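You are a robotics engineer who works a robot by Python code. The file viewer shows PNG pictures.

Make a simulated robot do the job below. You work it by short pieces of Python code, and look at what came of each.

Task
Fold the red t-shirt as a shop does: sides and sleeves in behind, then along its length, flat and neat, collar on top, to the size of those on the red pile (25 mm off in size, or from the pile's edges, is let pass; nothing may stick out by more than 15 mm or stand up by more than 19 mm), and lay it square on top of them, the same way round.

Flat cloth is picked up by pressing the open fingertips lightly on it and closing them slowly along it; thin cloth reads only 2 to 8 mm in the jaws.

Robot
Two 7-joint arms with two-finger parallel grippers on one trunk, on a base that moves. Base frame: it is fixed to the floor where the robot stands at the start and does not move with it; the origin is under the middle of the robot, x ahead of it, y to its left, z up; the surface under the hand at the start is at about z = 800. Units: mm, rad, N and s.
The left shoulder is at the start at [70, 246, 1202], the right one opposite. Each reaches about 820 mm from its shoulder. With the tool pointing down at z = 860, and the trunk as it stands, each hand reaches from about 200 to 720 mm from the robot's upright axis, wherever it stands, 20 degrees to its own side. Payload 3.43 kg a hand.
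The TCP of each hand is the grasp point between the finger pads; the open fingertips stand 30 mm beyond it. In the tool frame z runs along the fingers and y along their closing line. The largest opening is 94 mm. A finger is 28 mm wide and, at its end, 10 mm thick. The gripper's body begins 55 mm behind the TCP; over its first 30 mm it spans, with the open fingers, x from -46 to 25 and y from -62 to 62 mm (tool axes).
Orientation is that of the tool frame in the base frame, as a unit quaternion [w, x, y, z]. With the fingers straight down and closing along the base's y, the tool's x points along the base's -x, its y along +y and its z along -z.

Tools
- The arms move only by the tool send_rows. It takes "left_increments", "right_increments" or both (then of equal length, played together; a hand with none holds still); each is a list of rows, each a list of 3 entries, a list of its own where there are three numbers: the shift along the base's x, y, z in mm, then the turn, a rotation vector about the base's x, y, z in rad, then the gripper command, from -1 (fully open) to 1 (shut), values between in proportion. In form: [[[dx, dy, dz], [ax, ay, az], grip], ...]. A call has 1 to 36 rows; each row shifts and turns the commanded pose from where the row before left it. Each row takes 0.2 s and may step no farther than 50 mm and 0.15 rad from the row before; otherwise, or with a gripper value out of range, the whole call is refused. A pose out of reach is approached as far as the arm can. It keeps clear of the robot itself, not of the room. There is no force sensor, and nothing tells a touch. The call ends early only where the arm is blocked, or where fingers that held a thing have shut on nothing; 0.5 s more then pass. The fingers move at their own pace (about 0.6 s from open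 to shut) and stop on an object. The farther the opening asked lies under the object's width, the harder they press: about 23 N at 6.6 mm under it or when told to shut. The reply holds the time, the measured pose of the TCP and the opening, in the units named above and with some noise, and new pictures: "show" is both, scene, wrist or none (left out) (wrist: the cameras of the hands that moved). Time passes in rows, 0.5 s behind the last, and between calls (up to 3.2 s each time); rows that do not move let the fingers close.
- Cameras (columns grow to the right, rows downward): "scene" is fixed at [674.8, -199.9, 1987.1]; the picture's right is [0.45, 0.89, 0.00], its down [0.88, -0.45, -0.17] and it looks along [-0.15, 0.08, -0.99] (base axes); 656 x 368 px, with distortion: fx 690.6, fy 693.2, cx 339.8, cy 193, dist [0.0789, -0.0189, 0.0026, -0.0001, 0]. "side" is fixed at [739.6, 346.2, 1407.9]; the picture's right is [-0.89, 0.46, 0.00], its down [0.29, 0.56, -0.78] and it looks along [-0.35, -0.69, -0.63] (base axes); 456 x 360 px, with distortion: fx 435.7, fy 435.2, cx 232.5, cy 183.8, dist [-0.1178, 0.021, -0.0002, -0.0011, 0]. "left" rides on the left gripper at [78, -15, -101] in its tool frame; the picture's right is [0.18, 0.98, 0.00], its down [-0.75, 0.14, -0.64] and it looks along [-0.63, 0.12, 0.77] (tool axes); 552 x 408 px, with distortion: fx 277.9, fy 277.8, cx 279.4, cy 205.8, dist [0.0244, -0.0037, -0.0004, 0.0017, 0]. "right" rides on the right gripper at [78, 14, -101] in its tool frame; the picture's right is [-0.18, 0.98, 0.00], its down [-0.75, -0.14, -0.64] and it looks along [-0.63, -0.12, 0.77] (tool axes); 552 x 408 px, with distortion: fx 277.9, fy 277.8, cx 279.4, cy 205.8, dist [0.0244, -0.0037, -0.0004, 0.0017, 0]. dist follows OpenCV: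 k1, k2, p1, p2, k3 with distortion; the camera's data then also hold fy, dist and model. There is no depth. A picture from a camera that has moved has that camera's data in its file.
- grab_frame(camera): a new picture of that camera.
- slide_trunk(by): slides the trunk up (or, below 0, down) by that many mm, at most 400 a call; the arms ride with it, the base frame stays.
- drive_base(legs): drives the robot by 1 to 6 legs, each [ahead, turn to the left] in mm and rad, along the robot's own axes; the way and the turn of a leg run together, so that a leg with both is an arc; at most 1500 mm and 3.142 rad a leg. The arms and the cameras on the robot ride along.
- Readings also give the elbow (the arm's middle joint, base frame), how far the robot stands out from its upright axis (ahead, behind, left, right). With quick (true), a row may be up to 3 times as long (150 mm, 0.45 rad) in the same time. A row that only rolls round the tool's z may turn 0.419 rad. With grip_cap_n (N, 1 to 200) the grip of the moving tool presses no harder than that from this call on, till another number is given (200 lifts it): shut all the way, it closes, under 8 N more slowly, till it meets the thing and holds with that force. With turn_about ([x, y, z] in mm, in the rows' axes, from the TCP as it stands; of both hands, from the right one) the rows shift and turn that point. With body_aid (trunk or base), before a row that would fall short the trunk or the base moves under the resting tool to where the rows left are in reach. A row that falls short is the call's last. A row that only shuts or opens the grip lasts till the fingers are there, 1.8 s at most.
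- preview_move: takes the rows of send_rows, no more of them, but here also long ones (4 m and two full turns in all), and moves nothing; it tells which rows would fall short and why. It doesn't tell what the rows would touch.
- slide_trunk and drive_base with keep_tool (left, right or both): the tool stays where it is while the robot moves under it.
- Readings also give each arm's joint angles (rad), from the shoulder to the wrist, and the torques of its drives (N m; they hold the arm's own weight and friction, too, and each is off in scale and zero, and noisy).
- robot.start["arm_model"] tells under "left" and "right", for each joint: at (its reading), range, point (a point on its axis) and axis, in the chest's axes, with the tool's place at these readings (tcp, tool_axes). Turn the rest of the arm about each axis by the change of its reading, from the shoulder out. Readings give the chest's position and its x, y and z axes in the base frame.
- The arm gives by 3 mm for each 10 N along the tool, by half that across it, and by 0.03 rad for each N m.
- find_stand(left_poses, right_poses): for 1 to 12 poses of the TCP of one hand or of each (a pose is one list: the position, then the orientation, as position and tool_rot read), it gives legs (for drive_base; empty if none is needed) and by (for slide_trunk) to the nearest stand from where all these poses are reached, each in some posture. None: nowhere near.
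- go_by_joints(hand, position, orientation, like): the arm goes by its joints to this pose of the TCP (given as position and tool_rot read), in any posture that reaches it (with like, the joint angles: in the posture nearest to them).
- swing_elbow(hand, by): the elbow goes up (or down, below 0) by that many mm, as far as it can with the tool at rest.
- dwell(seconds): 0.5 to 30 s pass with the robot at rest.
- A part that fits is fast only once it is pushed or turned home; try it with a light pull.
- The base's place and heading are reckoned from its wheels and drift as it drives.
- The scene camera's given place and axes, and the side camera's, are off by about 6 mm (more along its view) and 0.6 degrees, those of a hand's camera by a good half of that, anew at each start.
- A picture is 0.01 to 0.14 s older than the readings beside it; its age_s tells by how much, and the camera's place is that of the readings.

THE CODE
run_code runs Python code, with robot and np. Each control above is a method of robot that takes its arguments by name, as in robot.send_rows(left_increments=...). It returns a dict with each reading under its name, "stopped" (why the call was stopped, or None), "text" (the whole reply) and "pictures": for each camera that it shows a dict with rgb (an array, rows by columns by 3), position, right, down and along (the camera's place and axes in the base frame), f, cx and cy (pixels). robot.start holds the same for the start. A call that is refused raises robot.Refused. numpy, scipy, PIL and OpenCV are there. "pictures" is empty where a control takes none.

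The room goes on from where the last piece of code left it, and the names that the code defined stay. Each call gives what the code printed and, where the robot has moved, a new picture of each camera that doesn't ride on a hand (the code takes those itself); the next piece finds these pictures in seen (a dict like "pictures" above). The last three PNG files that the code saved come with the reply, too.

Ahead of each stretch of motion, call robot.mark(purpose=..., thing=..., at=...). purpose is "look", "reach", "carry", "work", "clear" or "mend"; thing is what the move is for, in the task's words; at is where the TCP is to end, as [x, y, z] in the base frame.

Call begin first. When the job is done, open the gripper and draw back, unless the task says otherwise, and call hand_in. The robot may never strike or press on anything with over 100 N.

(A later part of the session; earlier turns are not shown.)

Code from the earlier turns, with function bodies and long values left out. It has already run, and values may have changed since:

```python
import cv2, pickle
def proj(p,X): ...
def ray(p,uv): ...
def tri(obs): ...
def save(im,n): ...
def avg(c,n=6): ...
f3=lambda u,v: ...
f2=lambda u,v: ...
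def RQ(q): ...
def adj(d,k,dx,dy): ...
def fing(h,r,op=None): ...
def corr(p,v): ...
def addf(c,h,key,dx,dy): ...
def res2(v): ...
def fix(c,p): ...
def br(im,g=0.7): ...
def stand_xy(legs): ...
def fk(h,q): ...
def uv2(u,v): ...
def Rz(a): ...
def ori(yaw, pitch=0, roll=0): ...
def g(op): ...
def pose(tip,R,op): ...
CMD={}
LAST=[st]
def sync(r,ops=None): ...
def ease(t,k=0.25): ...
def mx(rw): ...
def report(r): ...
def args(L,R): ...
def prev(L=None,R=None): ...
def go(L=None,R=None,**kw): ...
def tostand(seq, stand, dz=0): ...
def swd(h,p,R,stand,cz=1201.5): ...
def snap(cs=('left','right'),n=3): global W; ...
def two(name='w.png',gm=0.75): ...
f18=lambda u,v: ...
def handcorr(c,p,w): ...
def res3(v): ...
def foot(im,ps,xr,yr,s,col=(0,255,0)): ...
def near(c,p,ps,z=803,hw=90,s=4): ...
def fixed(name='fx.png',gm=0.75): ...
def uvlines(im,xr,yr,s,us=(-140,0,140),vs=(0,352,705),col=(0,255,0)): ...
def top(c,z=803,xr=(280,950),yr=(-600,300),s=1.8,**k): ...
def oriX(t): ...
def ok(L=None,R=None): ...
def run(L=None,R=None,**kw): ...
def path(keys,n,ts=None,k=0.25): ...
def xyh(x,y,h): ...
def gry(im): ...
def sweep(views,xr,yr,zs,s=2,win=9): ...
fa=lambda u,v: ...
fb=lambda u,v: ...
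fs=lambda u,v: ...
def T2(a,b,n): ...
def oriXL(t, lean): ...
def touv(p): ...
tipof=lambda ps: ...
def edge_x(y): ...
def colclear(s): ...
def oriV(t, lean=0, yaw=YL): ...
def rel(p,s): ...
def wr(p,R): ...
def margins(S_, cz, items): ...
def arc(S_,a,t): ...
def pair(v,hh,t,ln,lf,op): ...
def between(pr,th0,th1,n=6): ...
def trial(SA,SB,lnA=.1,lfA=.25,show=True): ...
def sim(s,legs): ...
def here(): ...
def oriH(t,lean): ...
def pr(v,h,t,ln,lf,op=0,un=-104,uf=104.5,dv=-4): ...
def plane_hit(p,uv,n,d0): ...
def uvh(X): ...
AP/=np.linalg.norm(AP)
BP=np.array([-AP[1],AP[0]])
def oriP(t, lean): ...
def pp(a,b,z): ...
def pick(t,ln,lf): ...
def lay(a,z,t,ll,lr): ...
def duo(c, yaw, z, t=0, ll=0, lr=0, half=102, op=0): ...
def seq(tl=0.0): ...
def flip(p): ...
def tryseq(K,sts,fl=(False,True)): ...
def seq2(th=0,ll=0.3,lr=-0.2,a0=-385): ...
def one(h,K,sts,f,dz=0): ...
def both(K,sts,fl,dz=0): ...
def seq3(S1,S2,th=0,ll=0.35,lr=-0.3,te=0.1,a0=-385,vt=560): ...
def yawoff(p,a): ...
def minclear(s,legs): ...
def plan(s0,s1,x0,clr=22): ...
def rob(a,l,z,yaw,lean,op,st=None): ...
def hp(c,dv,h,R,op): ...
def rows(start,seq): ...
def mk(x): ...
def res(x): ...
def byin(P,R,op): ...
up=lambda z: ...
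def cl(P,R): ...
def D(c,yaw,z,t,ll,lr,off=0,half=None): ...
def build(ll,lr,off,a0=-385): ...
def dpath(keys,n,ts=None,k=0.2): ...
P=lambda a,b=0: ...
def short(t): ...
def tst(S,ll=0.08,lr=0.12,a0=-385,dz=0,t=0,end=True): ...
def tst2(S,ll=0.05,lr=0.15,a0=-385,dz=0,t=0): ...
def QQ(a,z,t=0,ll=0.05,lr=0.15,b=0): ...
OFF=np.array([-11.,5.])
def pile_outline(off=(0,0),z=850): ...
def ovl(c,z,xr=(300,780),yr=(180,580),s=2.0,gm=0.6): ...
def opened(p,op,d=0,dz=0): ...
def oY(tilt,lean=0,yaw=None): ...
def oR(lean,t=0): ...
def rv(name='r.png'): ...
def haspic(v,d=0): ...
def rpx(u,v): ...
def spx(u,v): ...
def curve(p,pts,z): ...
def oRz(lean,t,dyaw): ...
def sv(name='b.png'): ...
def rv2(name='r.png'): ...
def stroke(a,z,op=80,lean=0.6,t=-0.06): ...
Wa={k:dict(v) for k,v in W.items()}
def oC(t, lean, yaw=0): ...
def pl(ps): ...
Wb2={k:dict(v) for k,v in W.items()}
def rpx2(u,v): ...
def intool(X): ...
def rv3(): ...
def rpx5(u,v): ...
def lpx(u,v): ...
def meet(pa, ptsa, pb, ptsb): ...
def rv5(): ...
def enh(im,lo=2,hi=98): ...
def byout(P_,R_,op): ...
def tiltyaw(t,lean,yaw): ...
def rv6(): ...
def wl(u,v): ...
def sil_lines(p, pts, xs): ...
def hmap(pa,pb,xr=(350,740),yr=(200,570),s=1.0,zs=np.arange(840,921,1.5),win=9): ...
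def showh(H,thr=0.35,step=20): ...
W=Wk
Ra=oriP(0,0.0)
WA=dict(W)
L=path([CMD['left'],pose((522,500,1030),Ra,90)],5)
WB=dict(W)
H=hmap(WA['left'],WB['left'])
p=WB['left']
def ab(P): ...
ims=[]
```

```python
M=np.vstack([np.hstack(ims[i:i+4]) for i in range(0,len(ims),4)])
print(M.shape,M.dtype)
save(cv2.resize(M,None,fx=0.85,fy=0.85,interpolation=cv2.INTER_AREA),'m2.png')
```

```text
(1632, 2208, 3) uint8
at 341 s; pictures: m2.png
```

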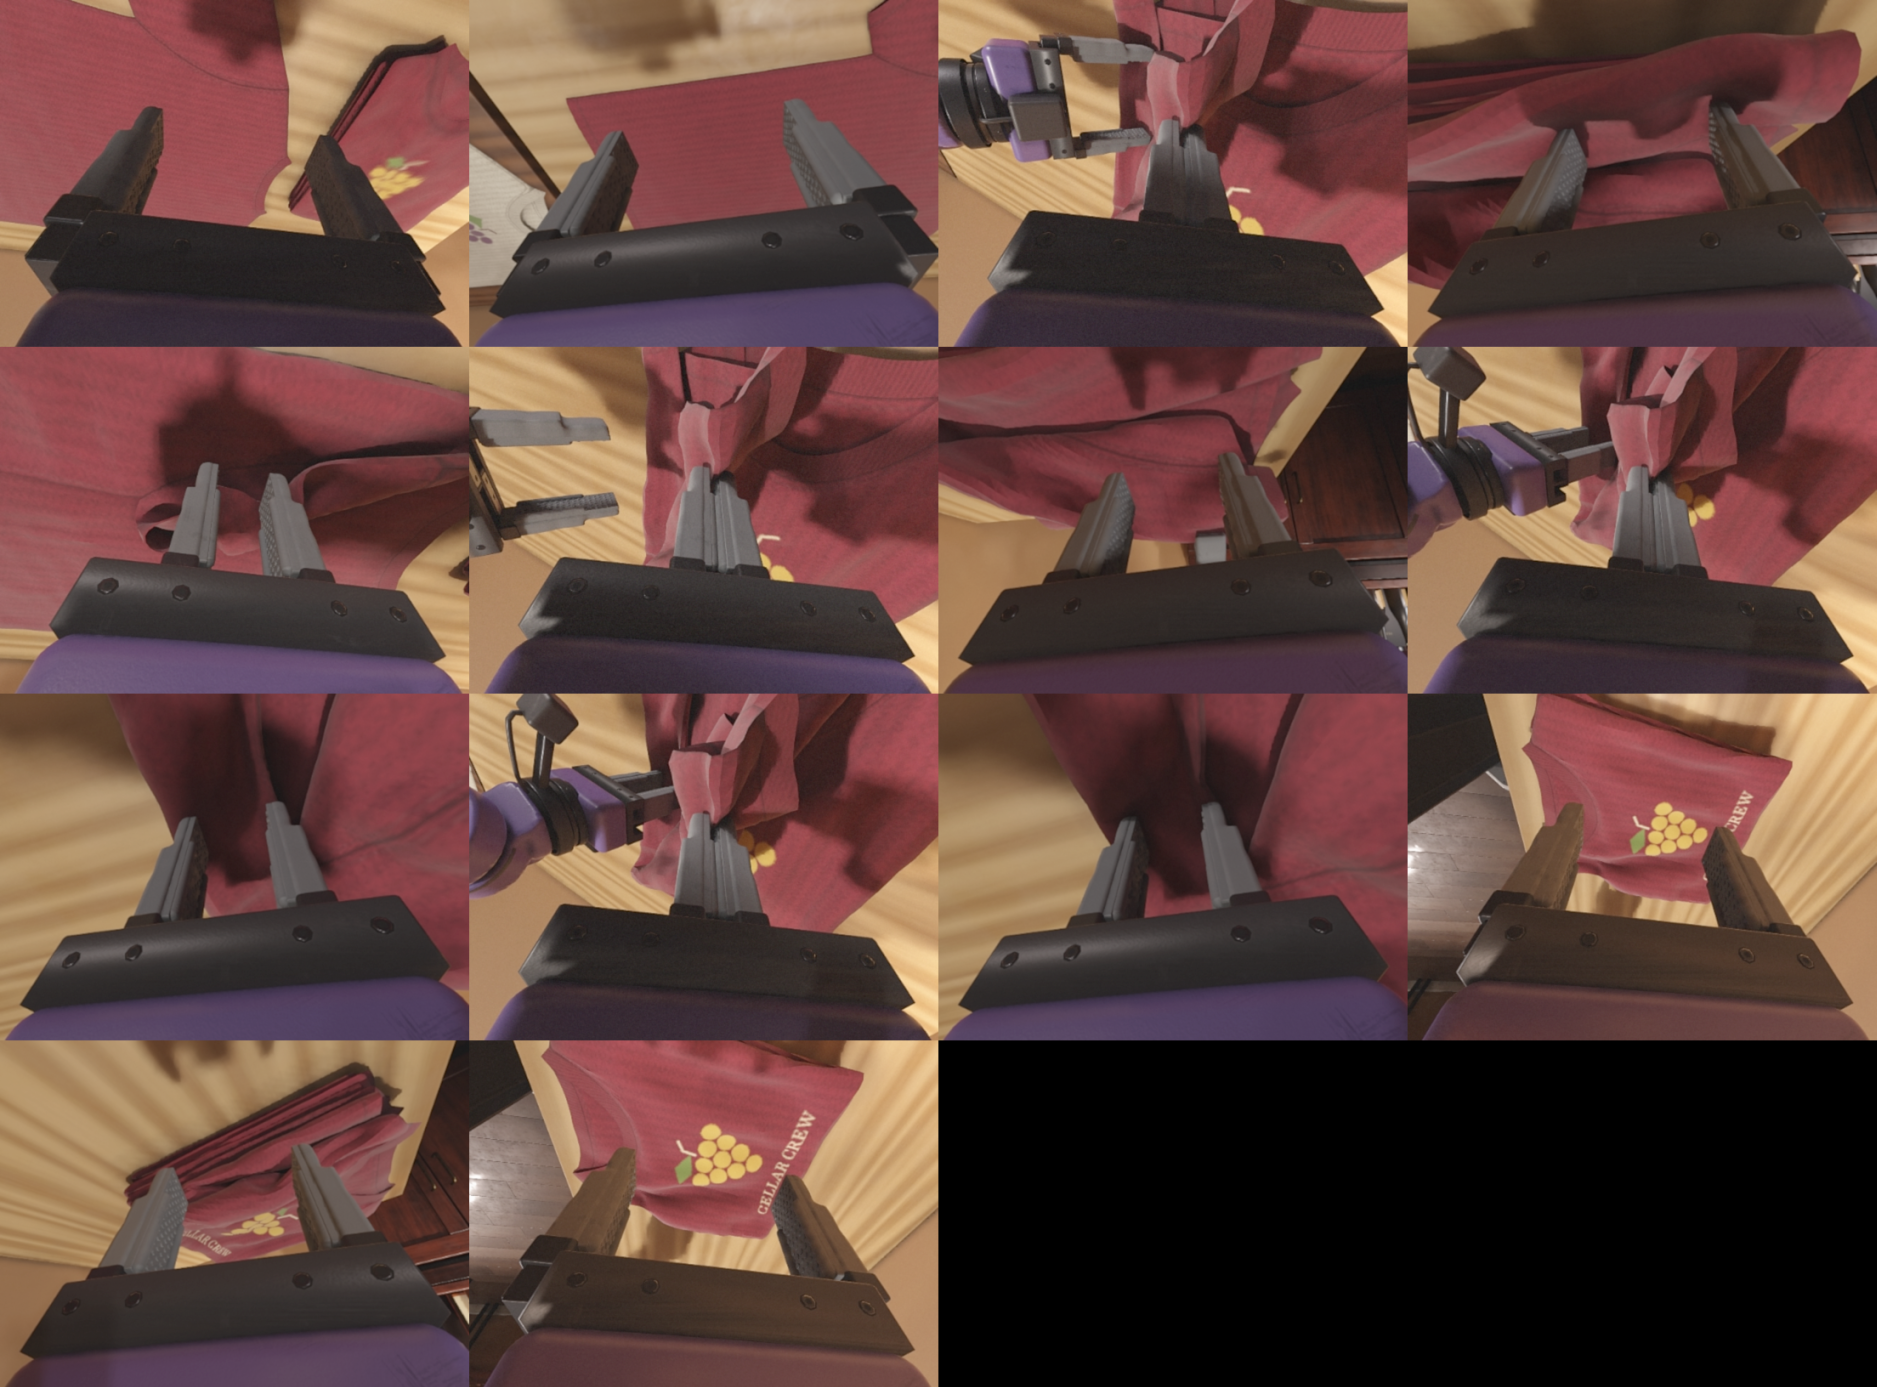

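```python
p=WB['right']
save(cv2.resize(br(p['rgb'][::-1,::-1],0.5),None,fx=3.2,fy=3.2,interpolation=cv2.INTER_CUBIC),'r.png')
for u in [(262,325),(335,298),(640,110),(800,65),(1050,45),(1400,55),(1800,85)]:
    print(u,np.round(plane_hit(p,rpx2(*u),np.array([0,0,1.]),799)))
for u in [(0,100),(240,40),(0,190),(300,110)]:
    d=ray(p,np.array([rpx2(*u)]))[0]; print(u,[np.round(p['position']+d*(y-p['position'][1])/d[1]) for y in (700,900,1100,1400)])
save(cv2.resize(br(np.hstack([WA['left']['rgb'],WB['left']['rgb']]),0.4),None,fx=1.7,fy=1.7),'l.png')
```

```text
(262, 325) [308. 704. 799.]
(335, 298) [350. 706. 799.]
(640, 110) [614. 932. 799.]
(800, 65) [775. 908. 799.]
(1050, 45) [933. 704. 799.]
(1400, 55) [1022.  435.  799.]
(1800, 85) [1054.  240.  799.]
(0, 100) [array([259., 700., 964.]), array([200., 900., 947.]), array([ 141., 1100.,  930.]), array([  52., 1400.,  904.])]
(240, 40) [array([370., 700., 965.]), array([344., 900., 948.]), array([ 319., 1100.,  931.]), array([ 280., 1400.,  906.])]
(0, 190) [array([237., 700., 920.]), array([171., 900., 890.]), array([ 105., 1100.,  859.]), array([   6., 1400.,  813.])]
(300, 110) [array([381., 700., 919.]), array([359., 900., 888.]), array([ 337., 1100.,  857.]), array([ 303., 1400.,  811.])]
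at 341 s; pictures: r.png, l.png
```

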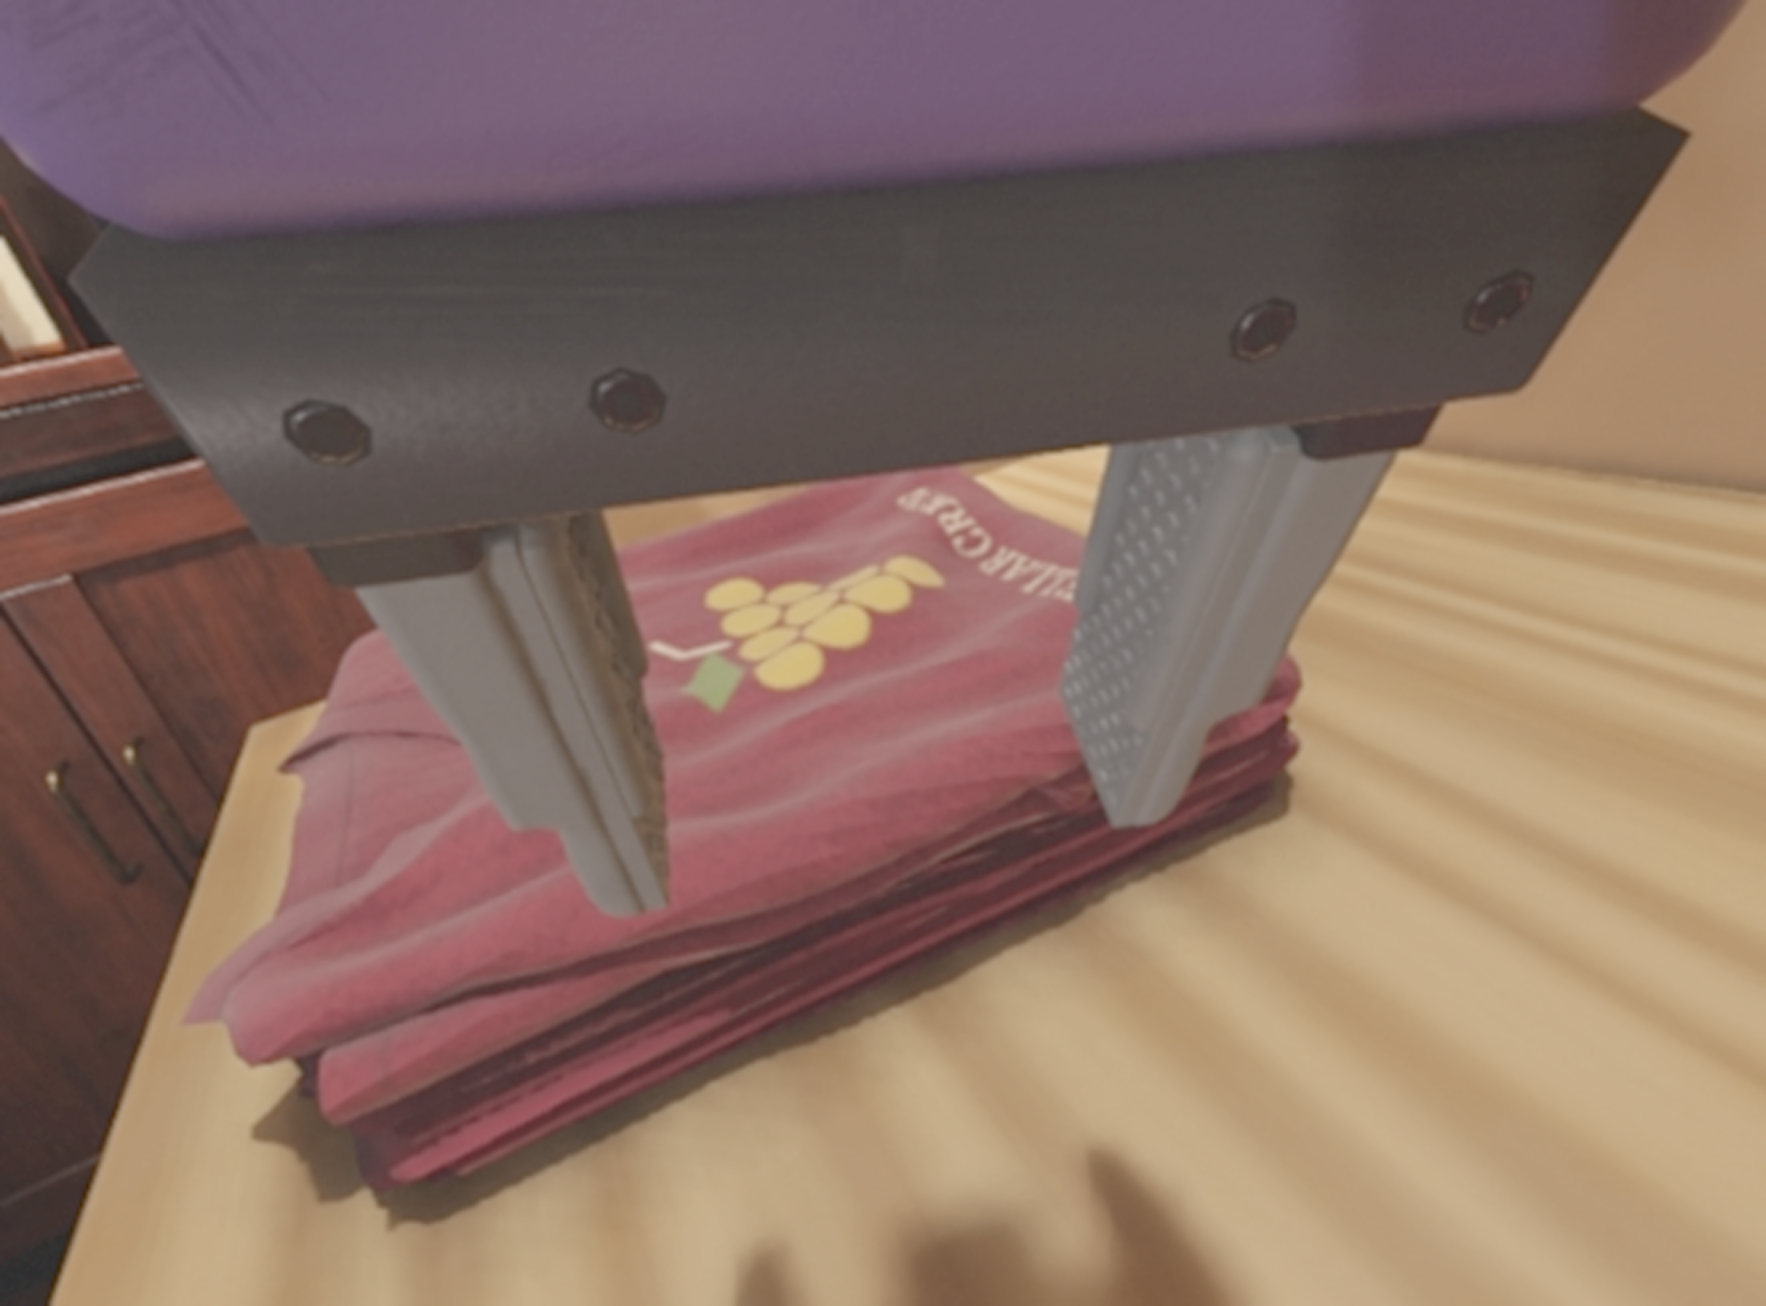

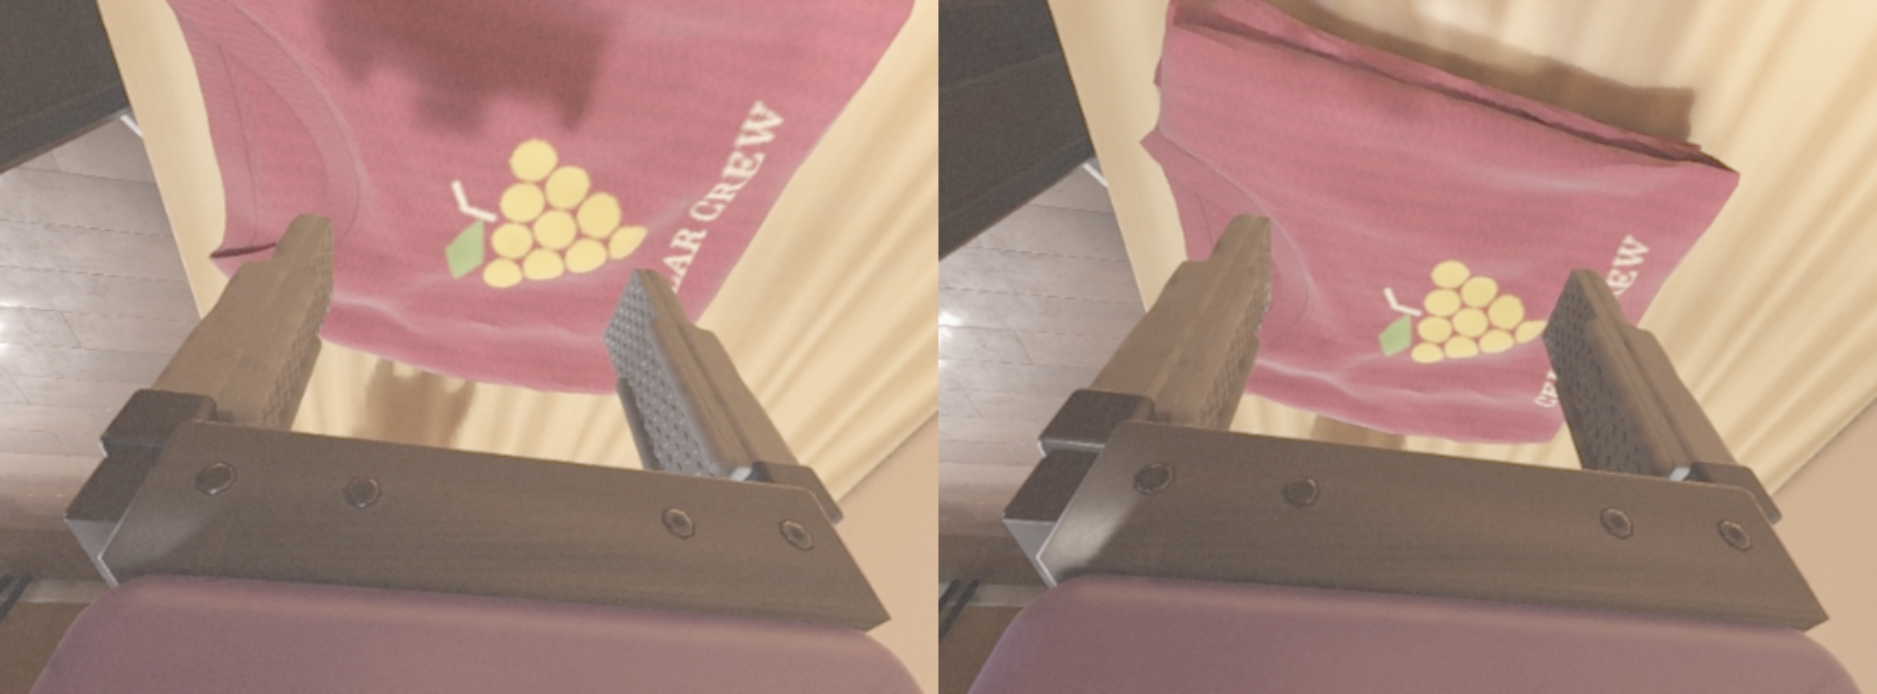

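```python
save(cv2.resize(br(np.hstack([Wa['right']['rgb'][:,350:],Wb2['right']['rgb'][:,350:],WB['right']['rgb'][:,350:]]).astype(np.uint8),0.4),None,fx=3,fy=3,interpolation=cv2.INTER_CUBIC),'c.png')
print({k:v for k,v in LAST[-1].items() if 'stand' in k or 'reach' in k or 'out' in k})
```

```text
{"left joints allow a turn about the tool's z of": [3.665, -4.538], 'stands out': [490.0, 270.0, 540.0, 560.0]}
at 341 s; pictures: c.png
```

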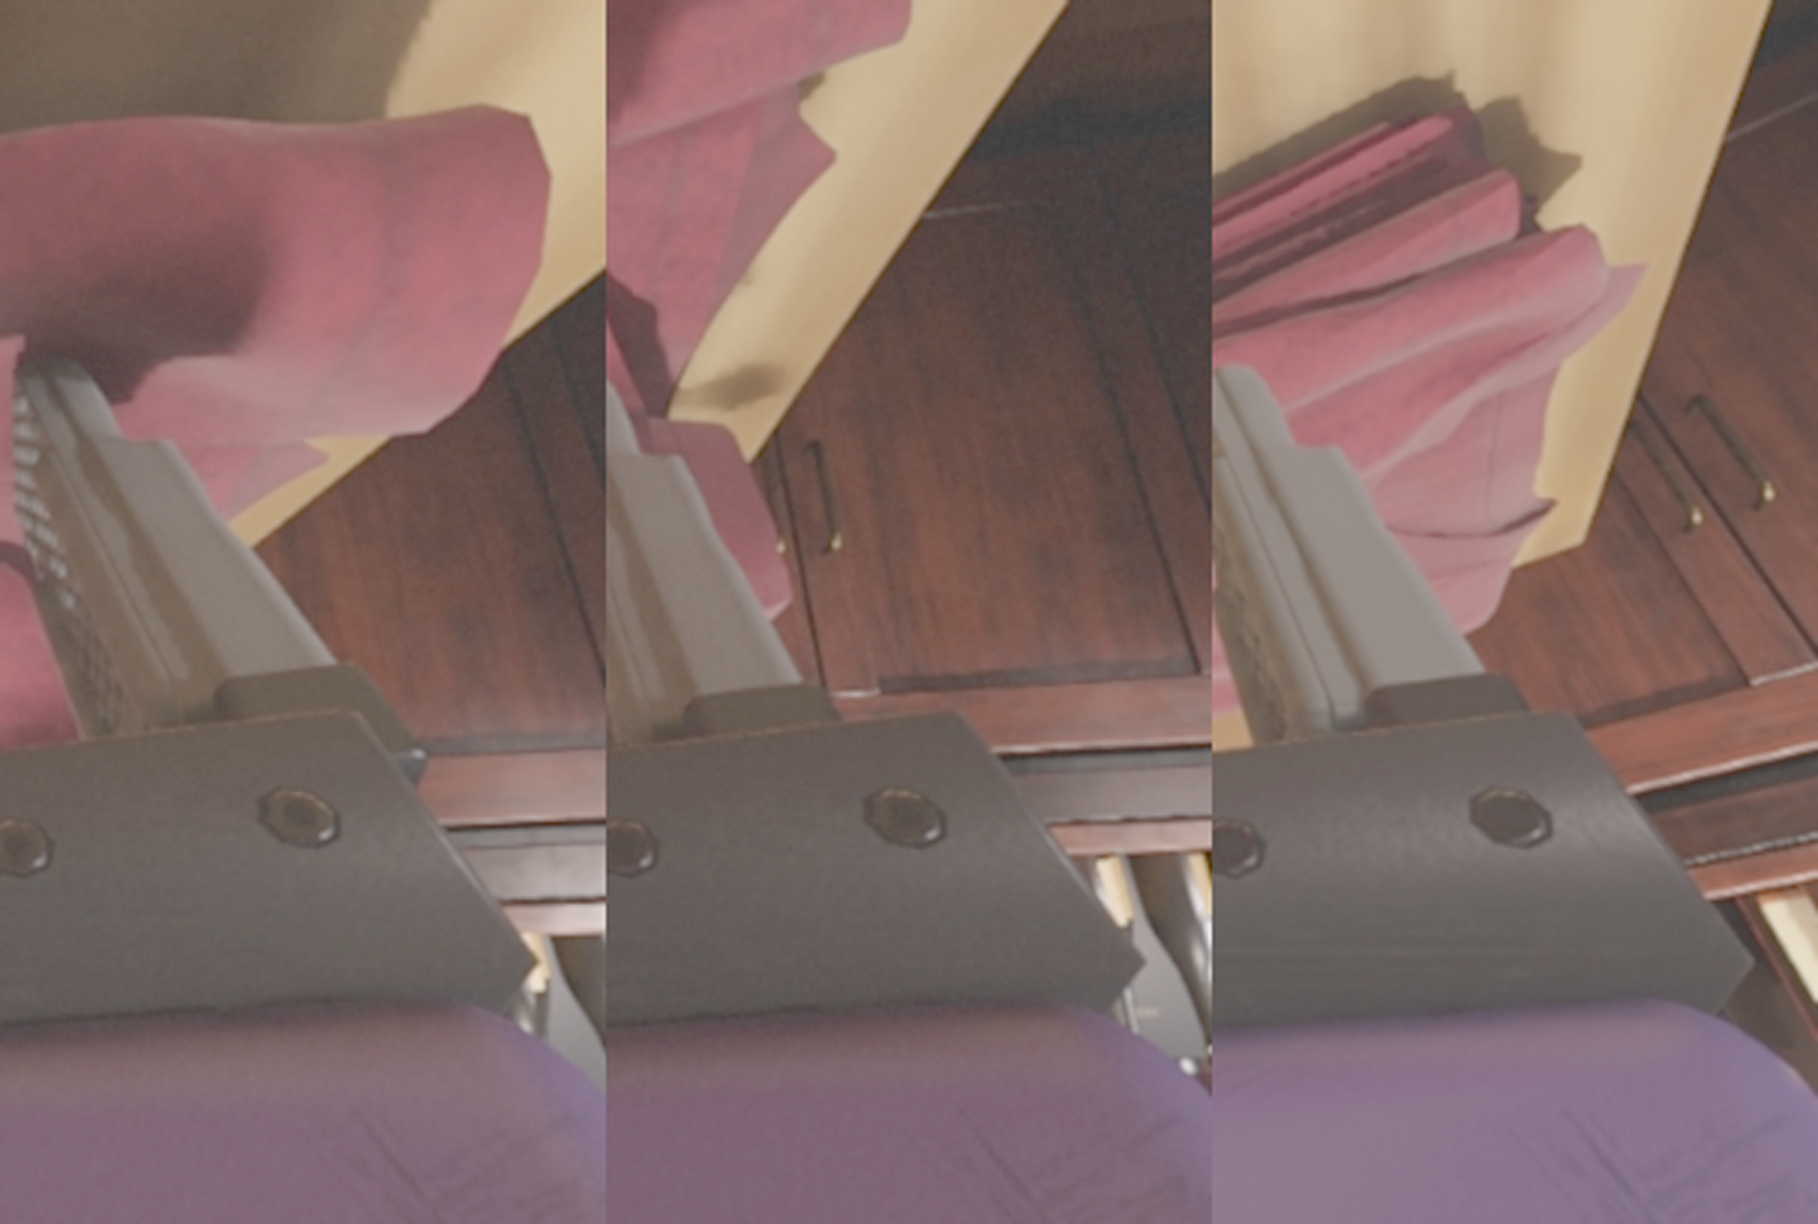

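```python
def cp(u,v,k): return (350+(u-606*k+0.5)/3-0.5,(v+0.5)/3-0.5)
print(tri([(Wb2['right'],cp(833,542,1)),(WB['right'],cp(1765,493,2))]))
print(tri([(Wb2['right'],cp(781,547,1)),(WB['right'],cp(1692,517,2))]))
meet(Wa['right'],[cp(500,753,0),cp(580,750,0)],Wb2['right'],[cp(900,692,1),cp(1205,675,1)])
meet(Wa['right'],[cp(520,826,0),cp(590,823,0)],Wb2['right'],[cp(1000,754,1),cp(1205,746,1)])
def XY(a,b,z): return np.r_[a*AP+b*BP,z]
for lean in (0.2,0.35):
    q=pose(XY(385,622,842),oriP(0,lean),60); print(np.round(q[0]))
    print(robot.preview_move(**args([q],None))['text'])
```

```text
(array([ -24.61047665, 1324.45871095,  607.87770493]), [array([0.1, 0.1]), array([-0.1, -0.1])])
(array([ 145.21822501, 1024.06465783,  704.86804231]), [array([-0. , -0.3]), array([0.2, 0.2])])
[-217. 1216.  844.] 0.1
[-291. 1209.  845.] 0.1
[-209. 1205.  924.] 0.1
[-287. 1221.  924.] 0.1
[453. 580. 871.]
every row is in reach
[454. 585. 870.]
every row is in reach
at 341 s; pictures: scene, side
```

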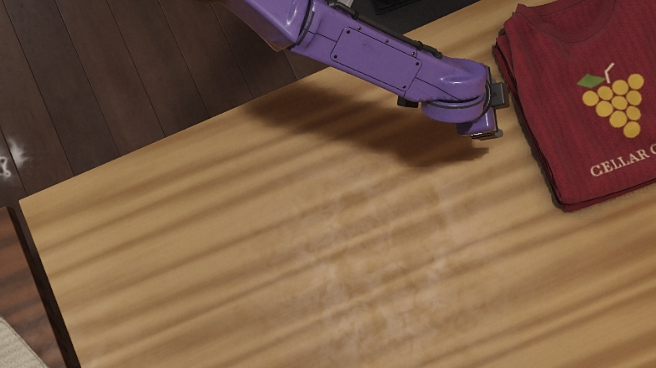

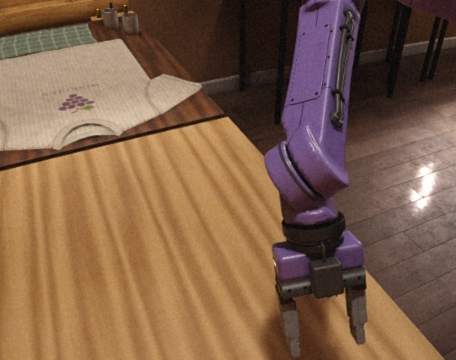

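```python
print([np.round(plane_hit(Wb2['right'],cp(*u,1),np.array([0,0,1.]),z)) for u,z in [((1100,140),60),((1100,90),0)]])
Rp=oriP(0,0.3)
q=pose(XY(395,632,915),Rp,70)
robot.mark(purpose='mend',thing='red t-shirt',at=list(np.round(q[0])))
L=path([CMD['left'],pose(XY(420,615,975),oriP(0,0.18),78),q],8)
r=run(L); print(r['stands out'])
snap(('left','right'),6); WC=dict(W)
save(cv2.resize(br(W['left']['rgb'][0:300],0.6),None,fx=3.4,fy=3.4,interpolation=cv2.INTER_CUBIC),'l.png')
```

```text
[array([-454., 1266.,   60.]), array([-451., 1238.,    0.])]
t 343.2 stopped None base [88.9, 360.3, -0.106] chest [86.9, 362.1, 1253.7]
left [465.1, 591.7, 944.9] err [ 0.2 -0.4  1.2] roterr [-0.002 -0.005  0.002] open 70.3 q [1.491, 1.518, 1.218, 2.278, -1.292, -1.22, -0.527] tau [6.27, 0.8, 6.66, 1.82, 0.14, 0.26, 0.01] elb [257.0, 880.0, 1240.0]
right [498.5, 147.5, 961.5] err [-0.   0.5 -0.5] roterr [ 0.005  0.    -0.003] open 68.3 q [1.918, 0.99, 0.805, 2.028, -1.004, -0.836, -0.367] tau [11.94, -2.22, 7.17, 0.38, 0.27, 0.29, 0.03] elb [276.0, -138.0, 1295.0]
[490.0, 270.0, 600.0, 560.0]
at 343 s; pictures: scene, side, l.png
```

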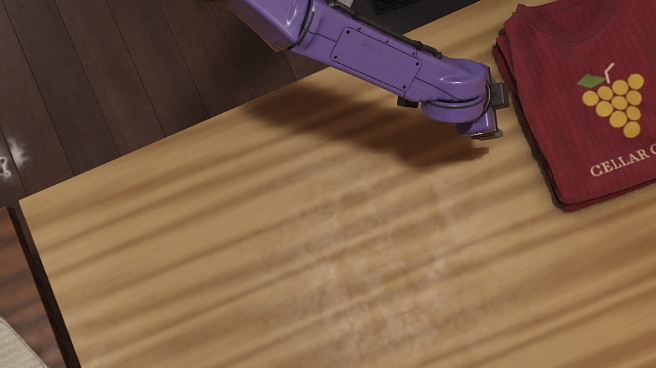

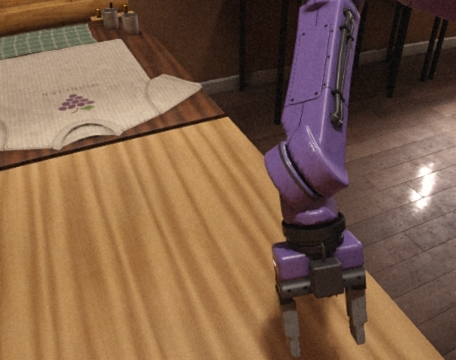

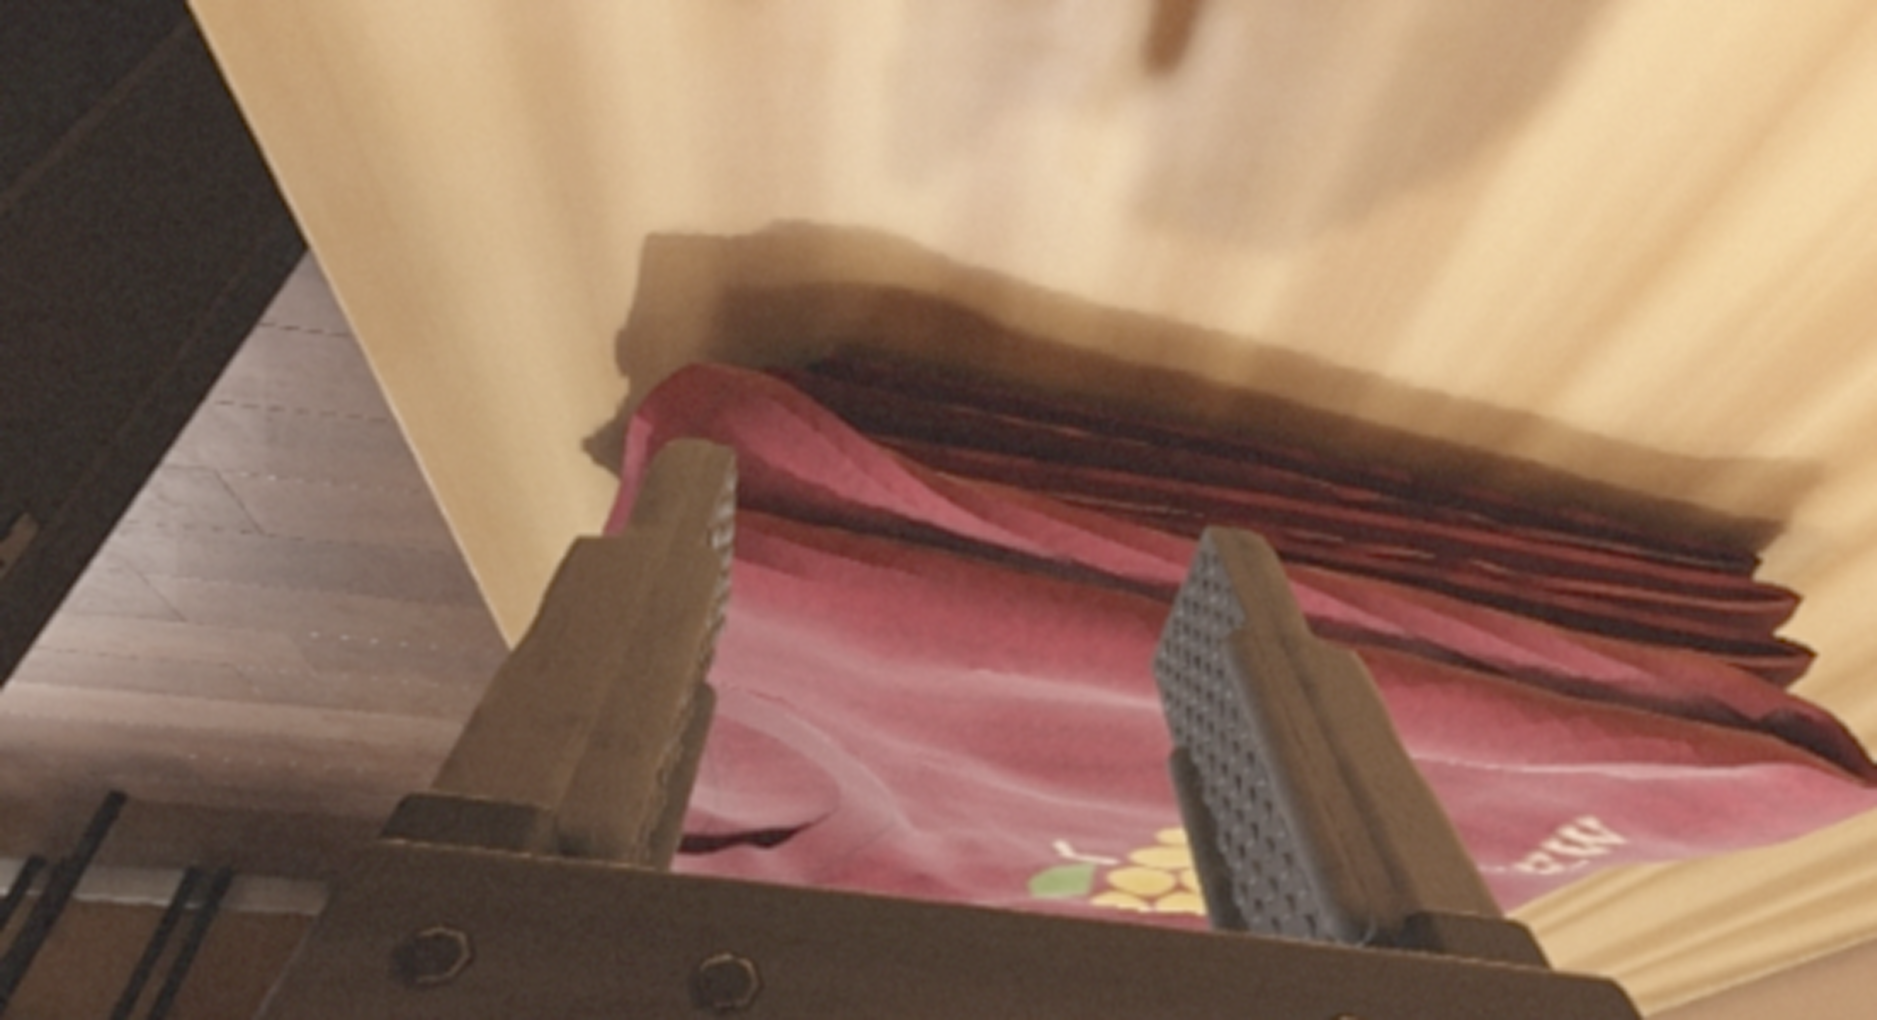

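```python
p=WC['left']; print(np.round(p['position']))
save(cv2.resize(br(p['rgb'][60:280,150:552][::-1,::-1],0.5),None,fx=4.6,fy=4.6,interpolation=cv2.INTER_CUBIC),'l.png')
def l34(u,v): return ((u+0.5)/3.4-0.5,(v+0.5)/3.4-0.5)
def lb(u,v): return (100+(u+0.5)/4.7-0.5,(v+0.5)/4.7-0.5)
def meetab(pa,ptsa,pb,ptsb):
    B=np.array(ptsb,float); s=np.linspace(0,len(B)-1,300); Bd=np.c_[np.interp(s,range(len(B)),B[:,0]),np.interp(s,range(len(B)),B[:,1])]
    for a in ptsa:
        best=min((tri([(pa,a),(pb,tuple(b))]) for b in Bd),key=lambda t:np.abs(np.array(t[1])).sum())
        print(ab(best[0]),np.round(best[0][2]),np.round(np.abs(np.array(best[1])).sum(),1))
print('hem outer')
meetab(WB['left'],[lb(*u) for u in [(415,2),(490,42),(620,97),(800,152),(1000,225),(1250,300),(1450,365),(1630,402)]],p,[l34(*u) for u in [(700,365),(760,372),(820,405),(870,442),(950,475),(1100,510),(1300,565),(1500,610),(1700,665),(1790,695)]])
print('upper outer')
meetab(WB['left'],[lb(*u) for u in [(300,90),(500,142),(700,195),(1000,285),(1250,360),(1450,420),(1560,442)]],p,[l34(*u) for u in [(738,510),(850,530),(1000,565),(1170,602),(1350,645),(1500,675),(1700,718),(1800,748)]])
for u in [(640,412),(700,365),(760,372),(820,405)]: print(u,[(z,ab(plane_hit(p,l34(*u),np.array([0,0,1.]),z))) for z in (830,840,850)])
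print('pile foot',[ab(plane_hit(p,l34(*u),np.array([0,0,1.]),801)) for u in [(850,350),(1000,385),(1200,430),(1400,470),(1600,520),(1755,555)]])
```

```text
[ 462.  699. 1017.]
hem outer
[372.9 598.8] 850.0 0.0
[387.8 595.9] 855.0 0.1
[413.  592.1] 856.0 0.1
[448.6 589.7] 857.0 0.6
[491.2 585.3] 859.0 0.9
[546.2 581.1] 859.0 0.6
[592.5 577.2] 862.0 0.6
[629.1 577.3] 869.0 5.2
upper outer
[356.  583.5] 868.0 0.1
[392.5 582.5] 869.0 0.2
[430.8 581.3] 871.0 0.6
[491.7 577.4] 874.0 0.2
[546.  573.2] 874.0 0.2
[592.  569.5] 874.0 0.2
[615.1 570.2] 878.0 0.0
(640, 412) [(830, array([322.8, 571.5])), (840, array([325.8, 580.8])), (850, array([328.9, 590.2]))]
(700, 365) [(830, array([338.4, 589.4])), (840, array([340.6, 597.8])), (850, array([342.9, 606.2]))]
(760, 372) [(830, array([352.6, 590.6])), (840, array([354.1, 598.9])), (850, array([355.5, 607.2]))]
(820, 405) [(830, array([367.5, 583.9])), (840, array([368.1, 592.6])), (850, array([368.8, 601.2]))]
pile foot [array([372.3, 579. ]), array([414.3, 576.6]), array([473.8, 573.6]), array([536.5, 571.8]), array([606.1, 566. ]), array([662.6, 562.5])]
at 343 s; pictures: l.png
```

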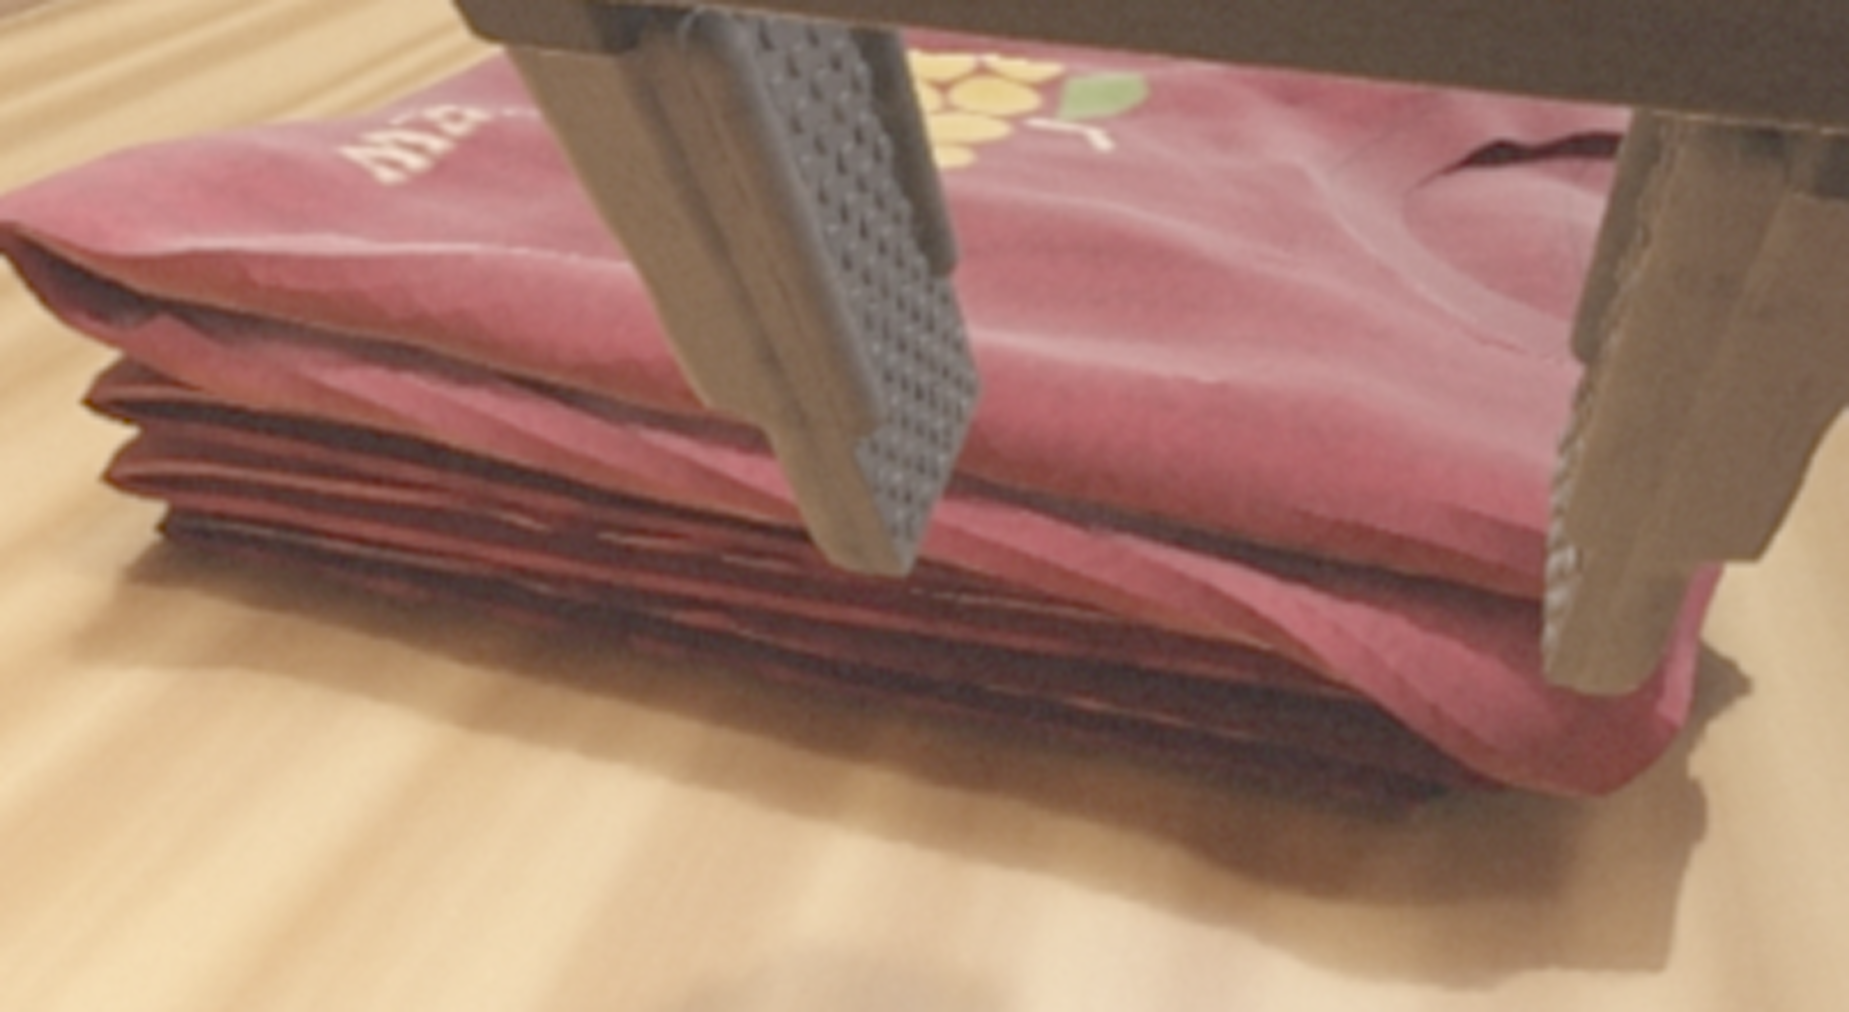

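```python
Rq=oriP(-0.15,0.3)
q=pose(XY(394,586,846),Rq,70)
robot.mark(purpose='mend',thing='red t-shirt',at=list(np.round(q[0])))
L=path([CMD['left'],pose(XY(394,630,862),oriP(-0.11,0.3),70),pose(XY(394,620,835),Rq,70),pose(XY(394,600,836),Rq,70),q],17,ts=[0,0.24,0.44,0.72,1])
for s in(-1,1):
    e=L[-1]; print('finger',s,[(ab(P),round(P[2])) for P in [e[0]+e[1].apply([-9,s*40,30])]])
r=run(L)
snap(('left','right','scene'),5); WD=dict(W)
def lv(name='l.png'): save(cv2.resize(br(W['left']['rgb'][20:280,60:552][::-1,::-1],0.5),None,fx=3.8,fy=3.8,interpolation=cv2.INTER_CUBIC),name)
lv(); rv2()
```

```text
finger -1 [(array([354.1, 577.4]), 843)]
finger 1 [(array([433.2, 577.4]), 855)]
t 346.8 stopped None base [88.9, 360.3, -0.106] chest [86.9, 362.1, 1254.1]
left [454.9, 546.8, 875.0] err [ 0.5 -0.2  0.7] roterr [ 0.003 -0.002  0.003] open 70.3 q [1.285, 1.349, 1.162, 2.269, -1.841, -0.908, -0.307] tau [7.56, 3.21, 6.24, 3.76, 0.14, 0.18, 0.11] elb [297.0, 865.0, 1217.0]
right [498.5, 147.5, 961.5] err [-0.   0.5 -0.5] roterr [ 0.005  0.    -0.003] open 68.3 q [1.918, 0.99, 0.805, 2.026, -1.004, -0.834, -0.367] tau [12.05, -1.84, 7.11, 0.29, 0.26, 0.27, 0.05] elb [276.0, -138.0, 1295.0]
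at 347 s; pictures: scene, side, l.png, r.png
```

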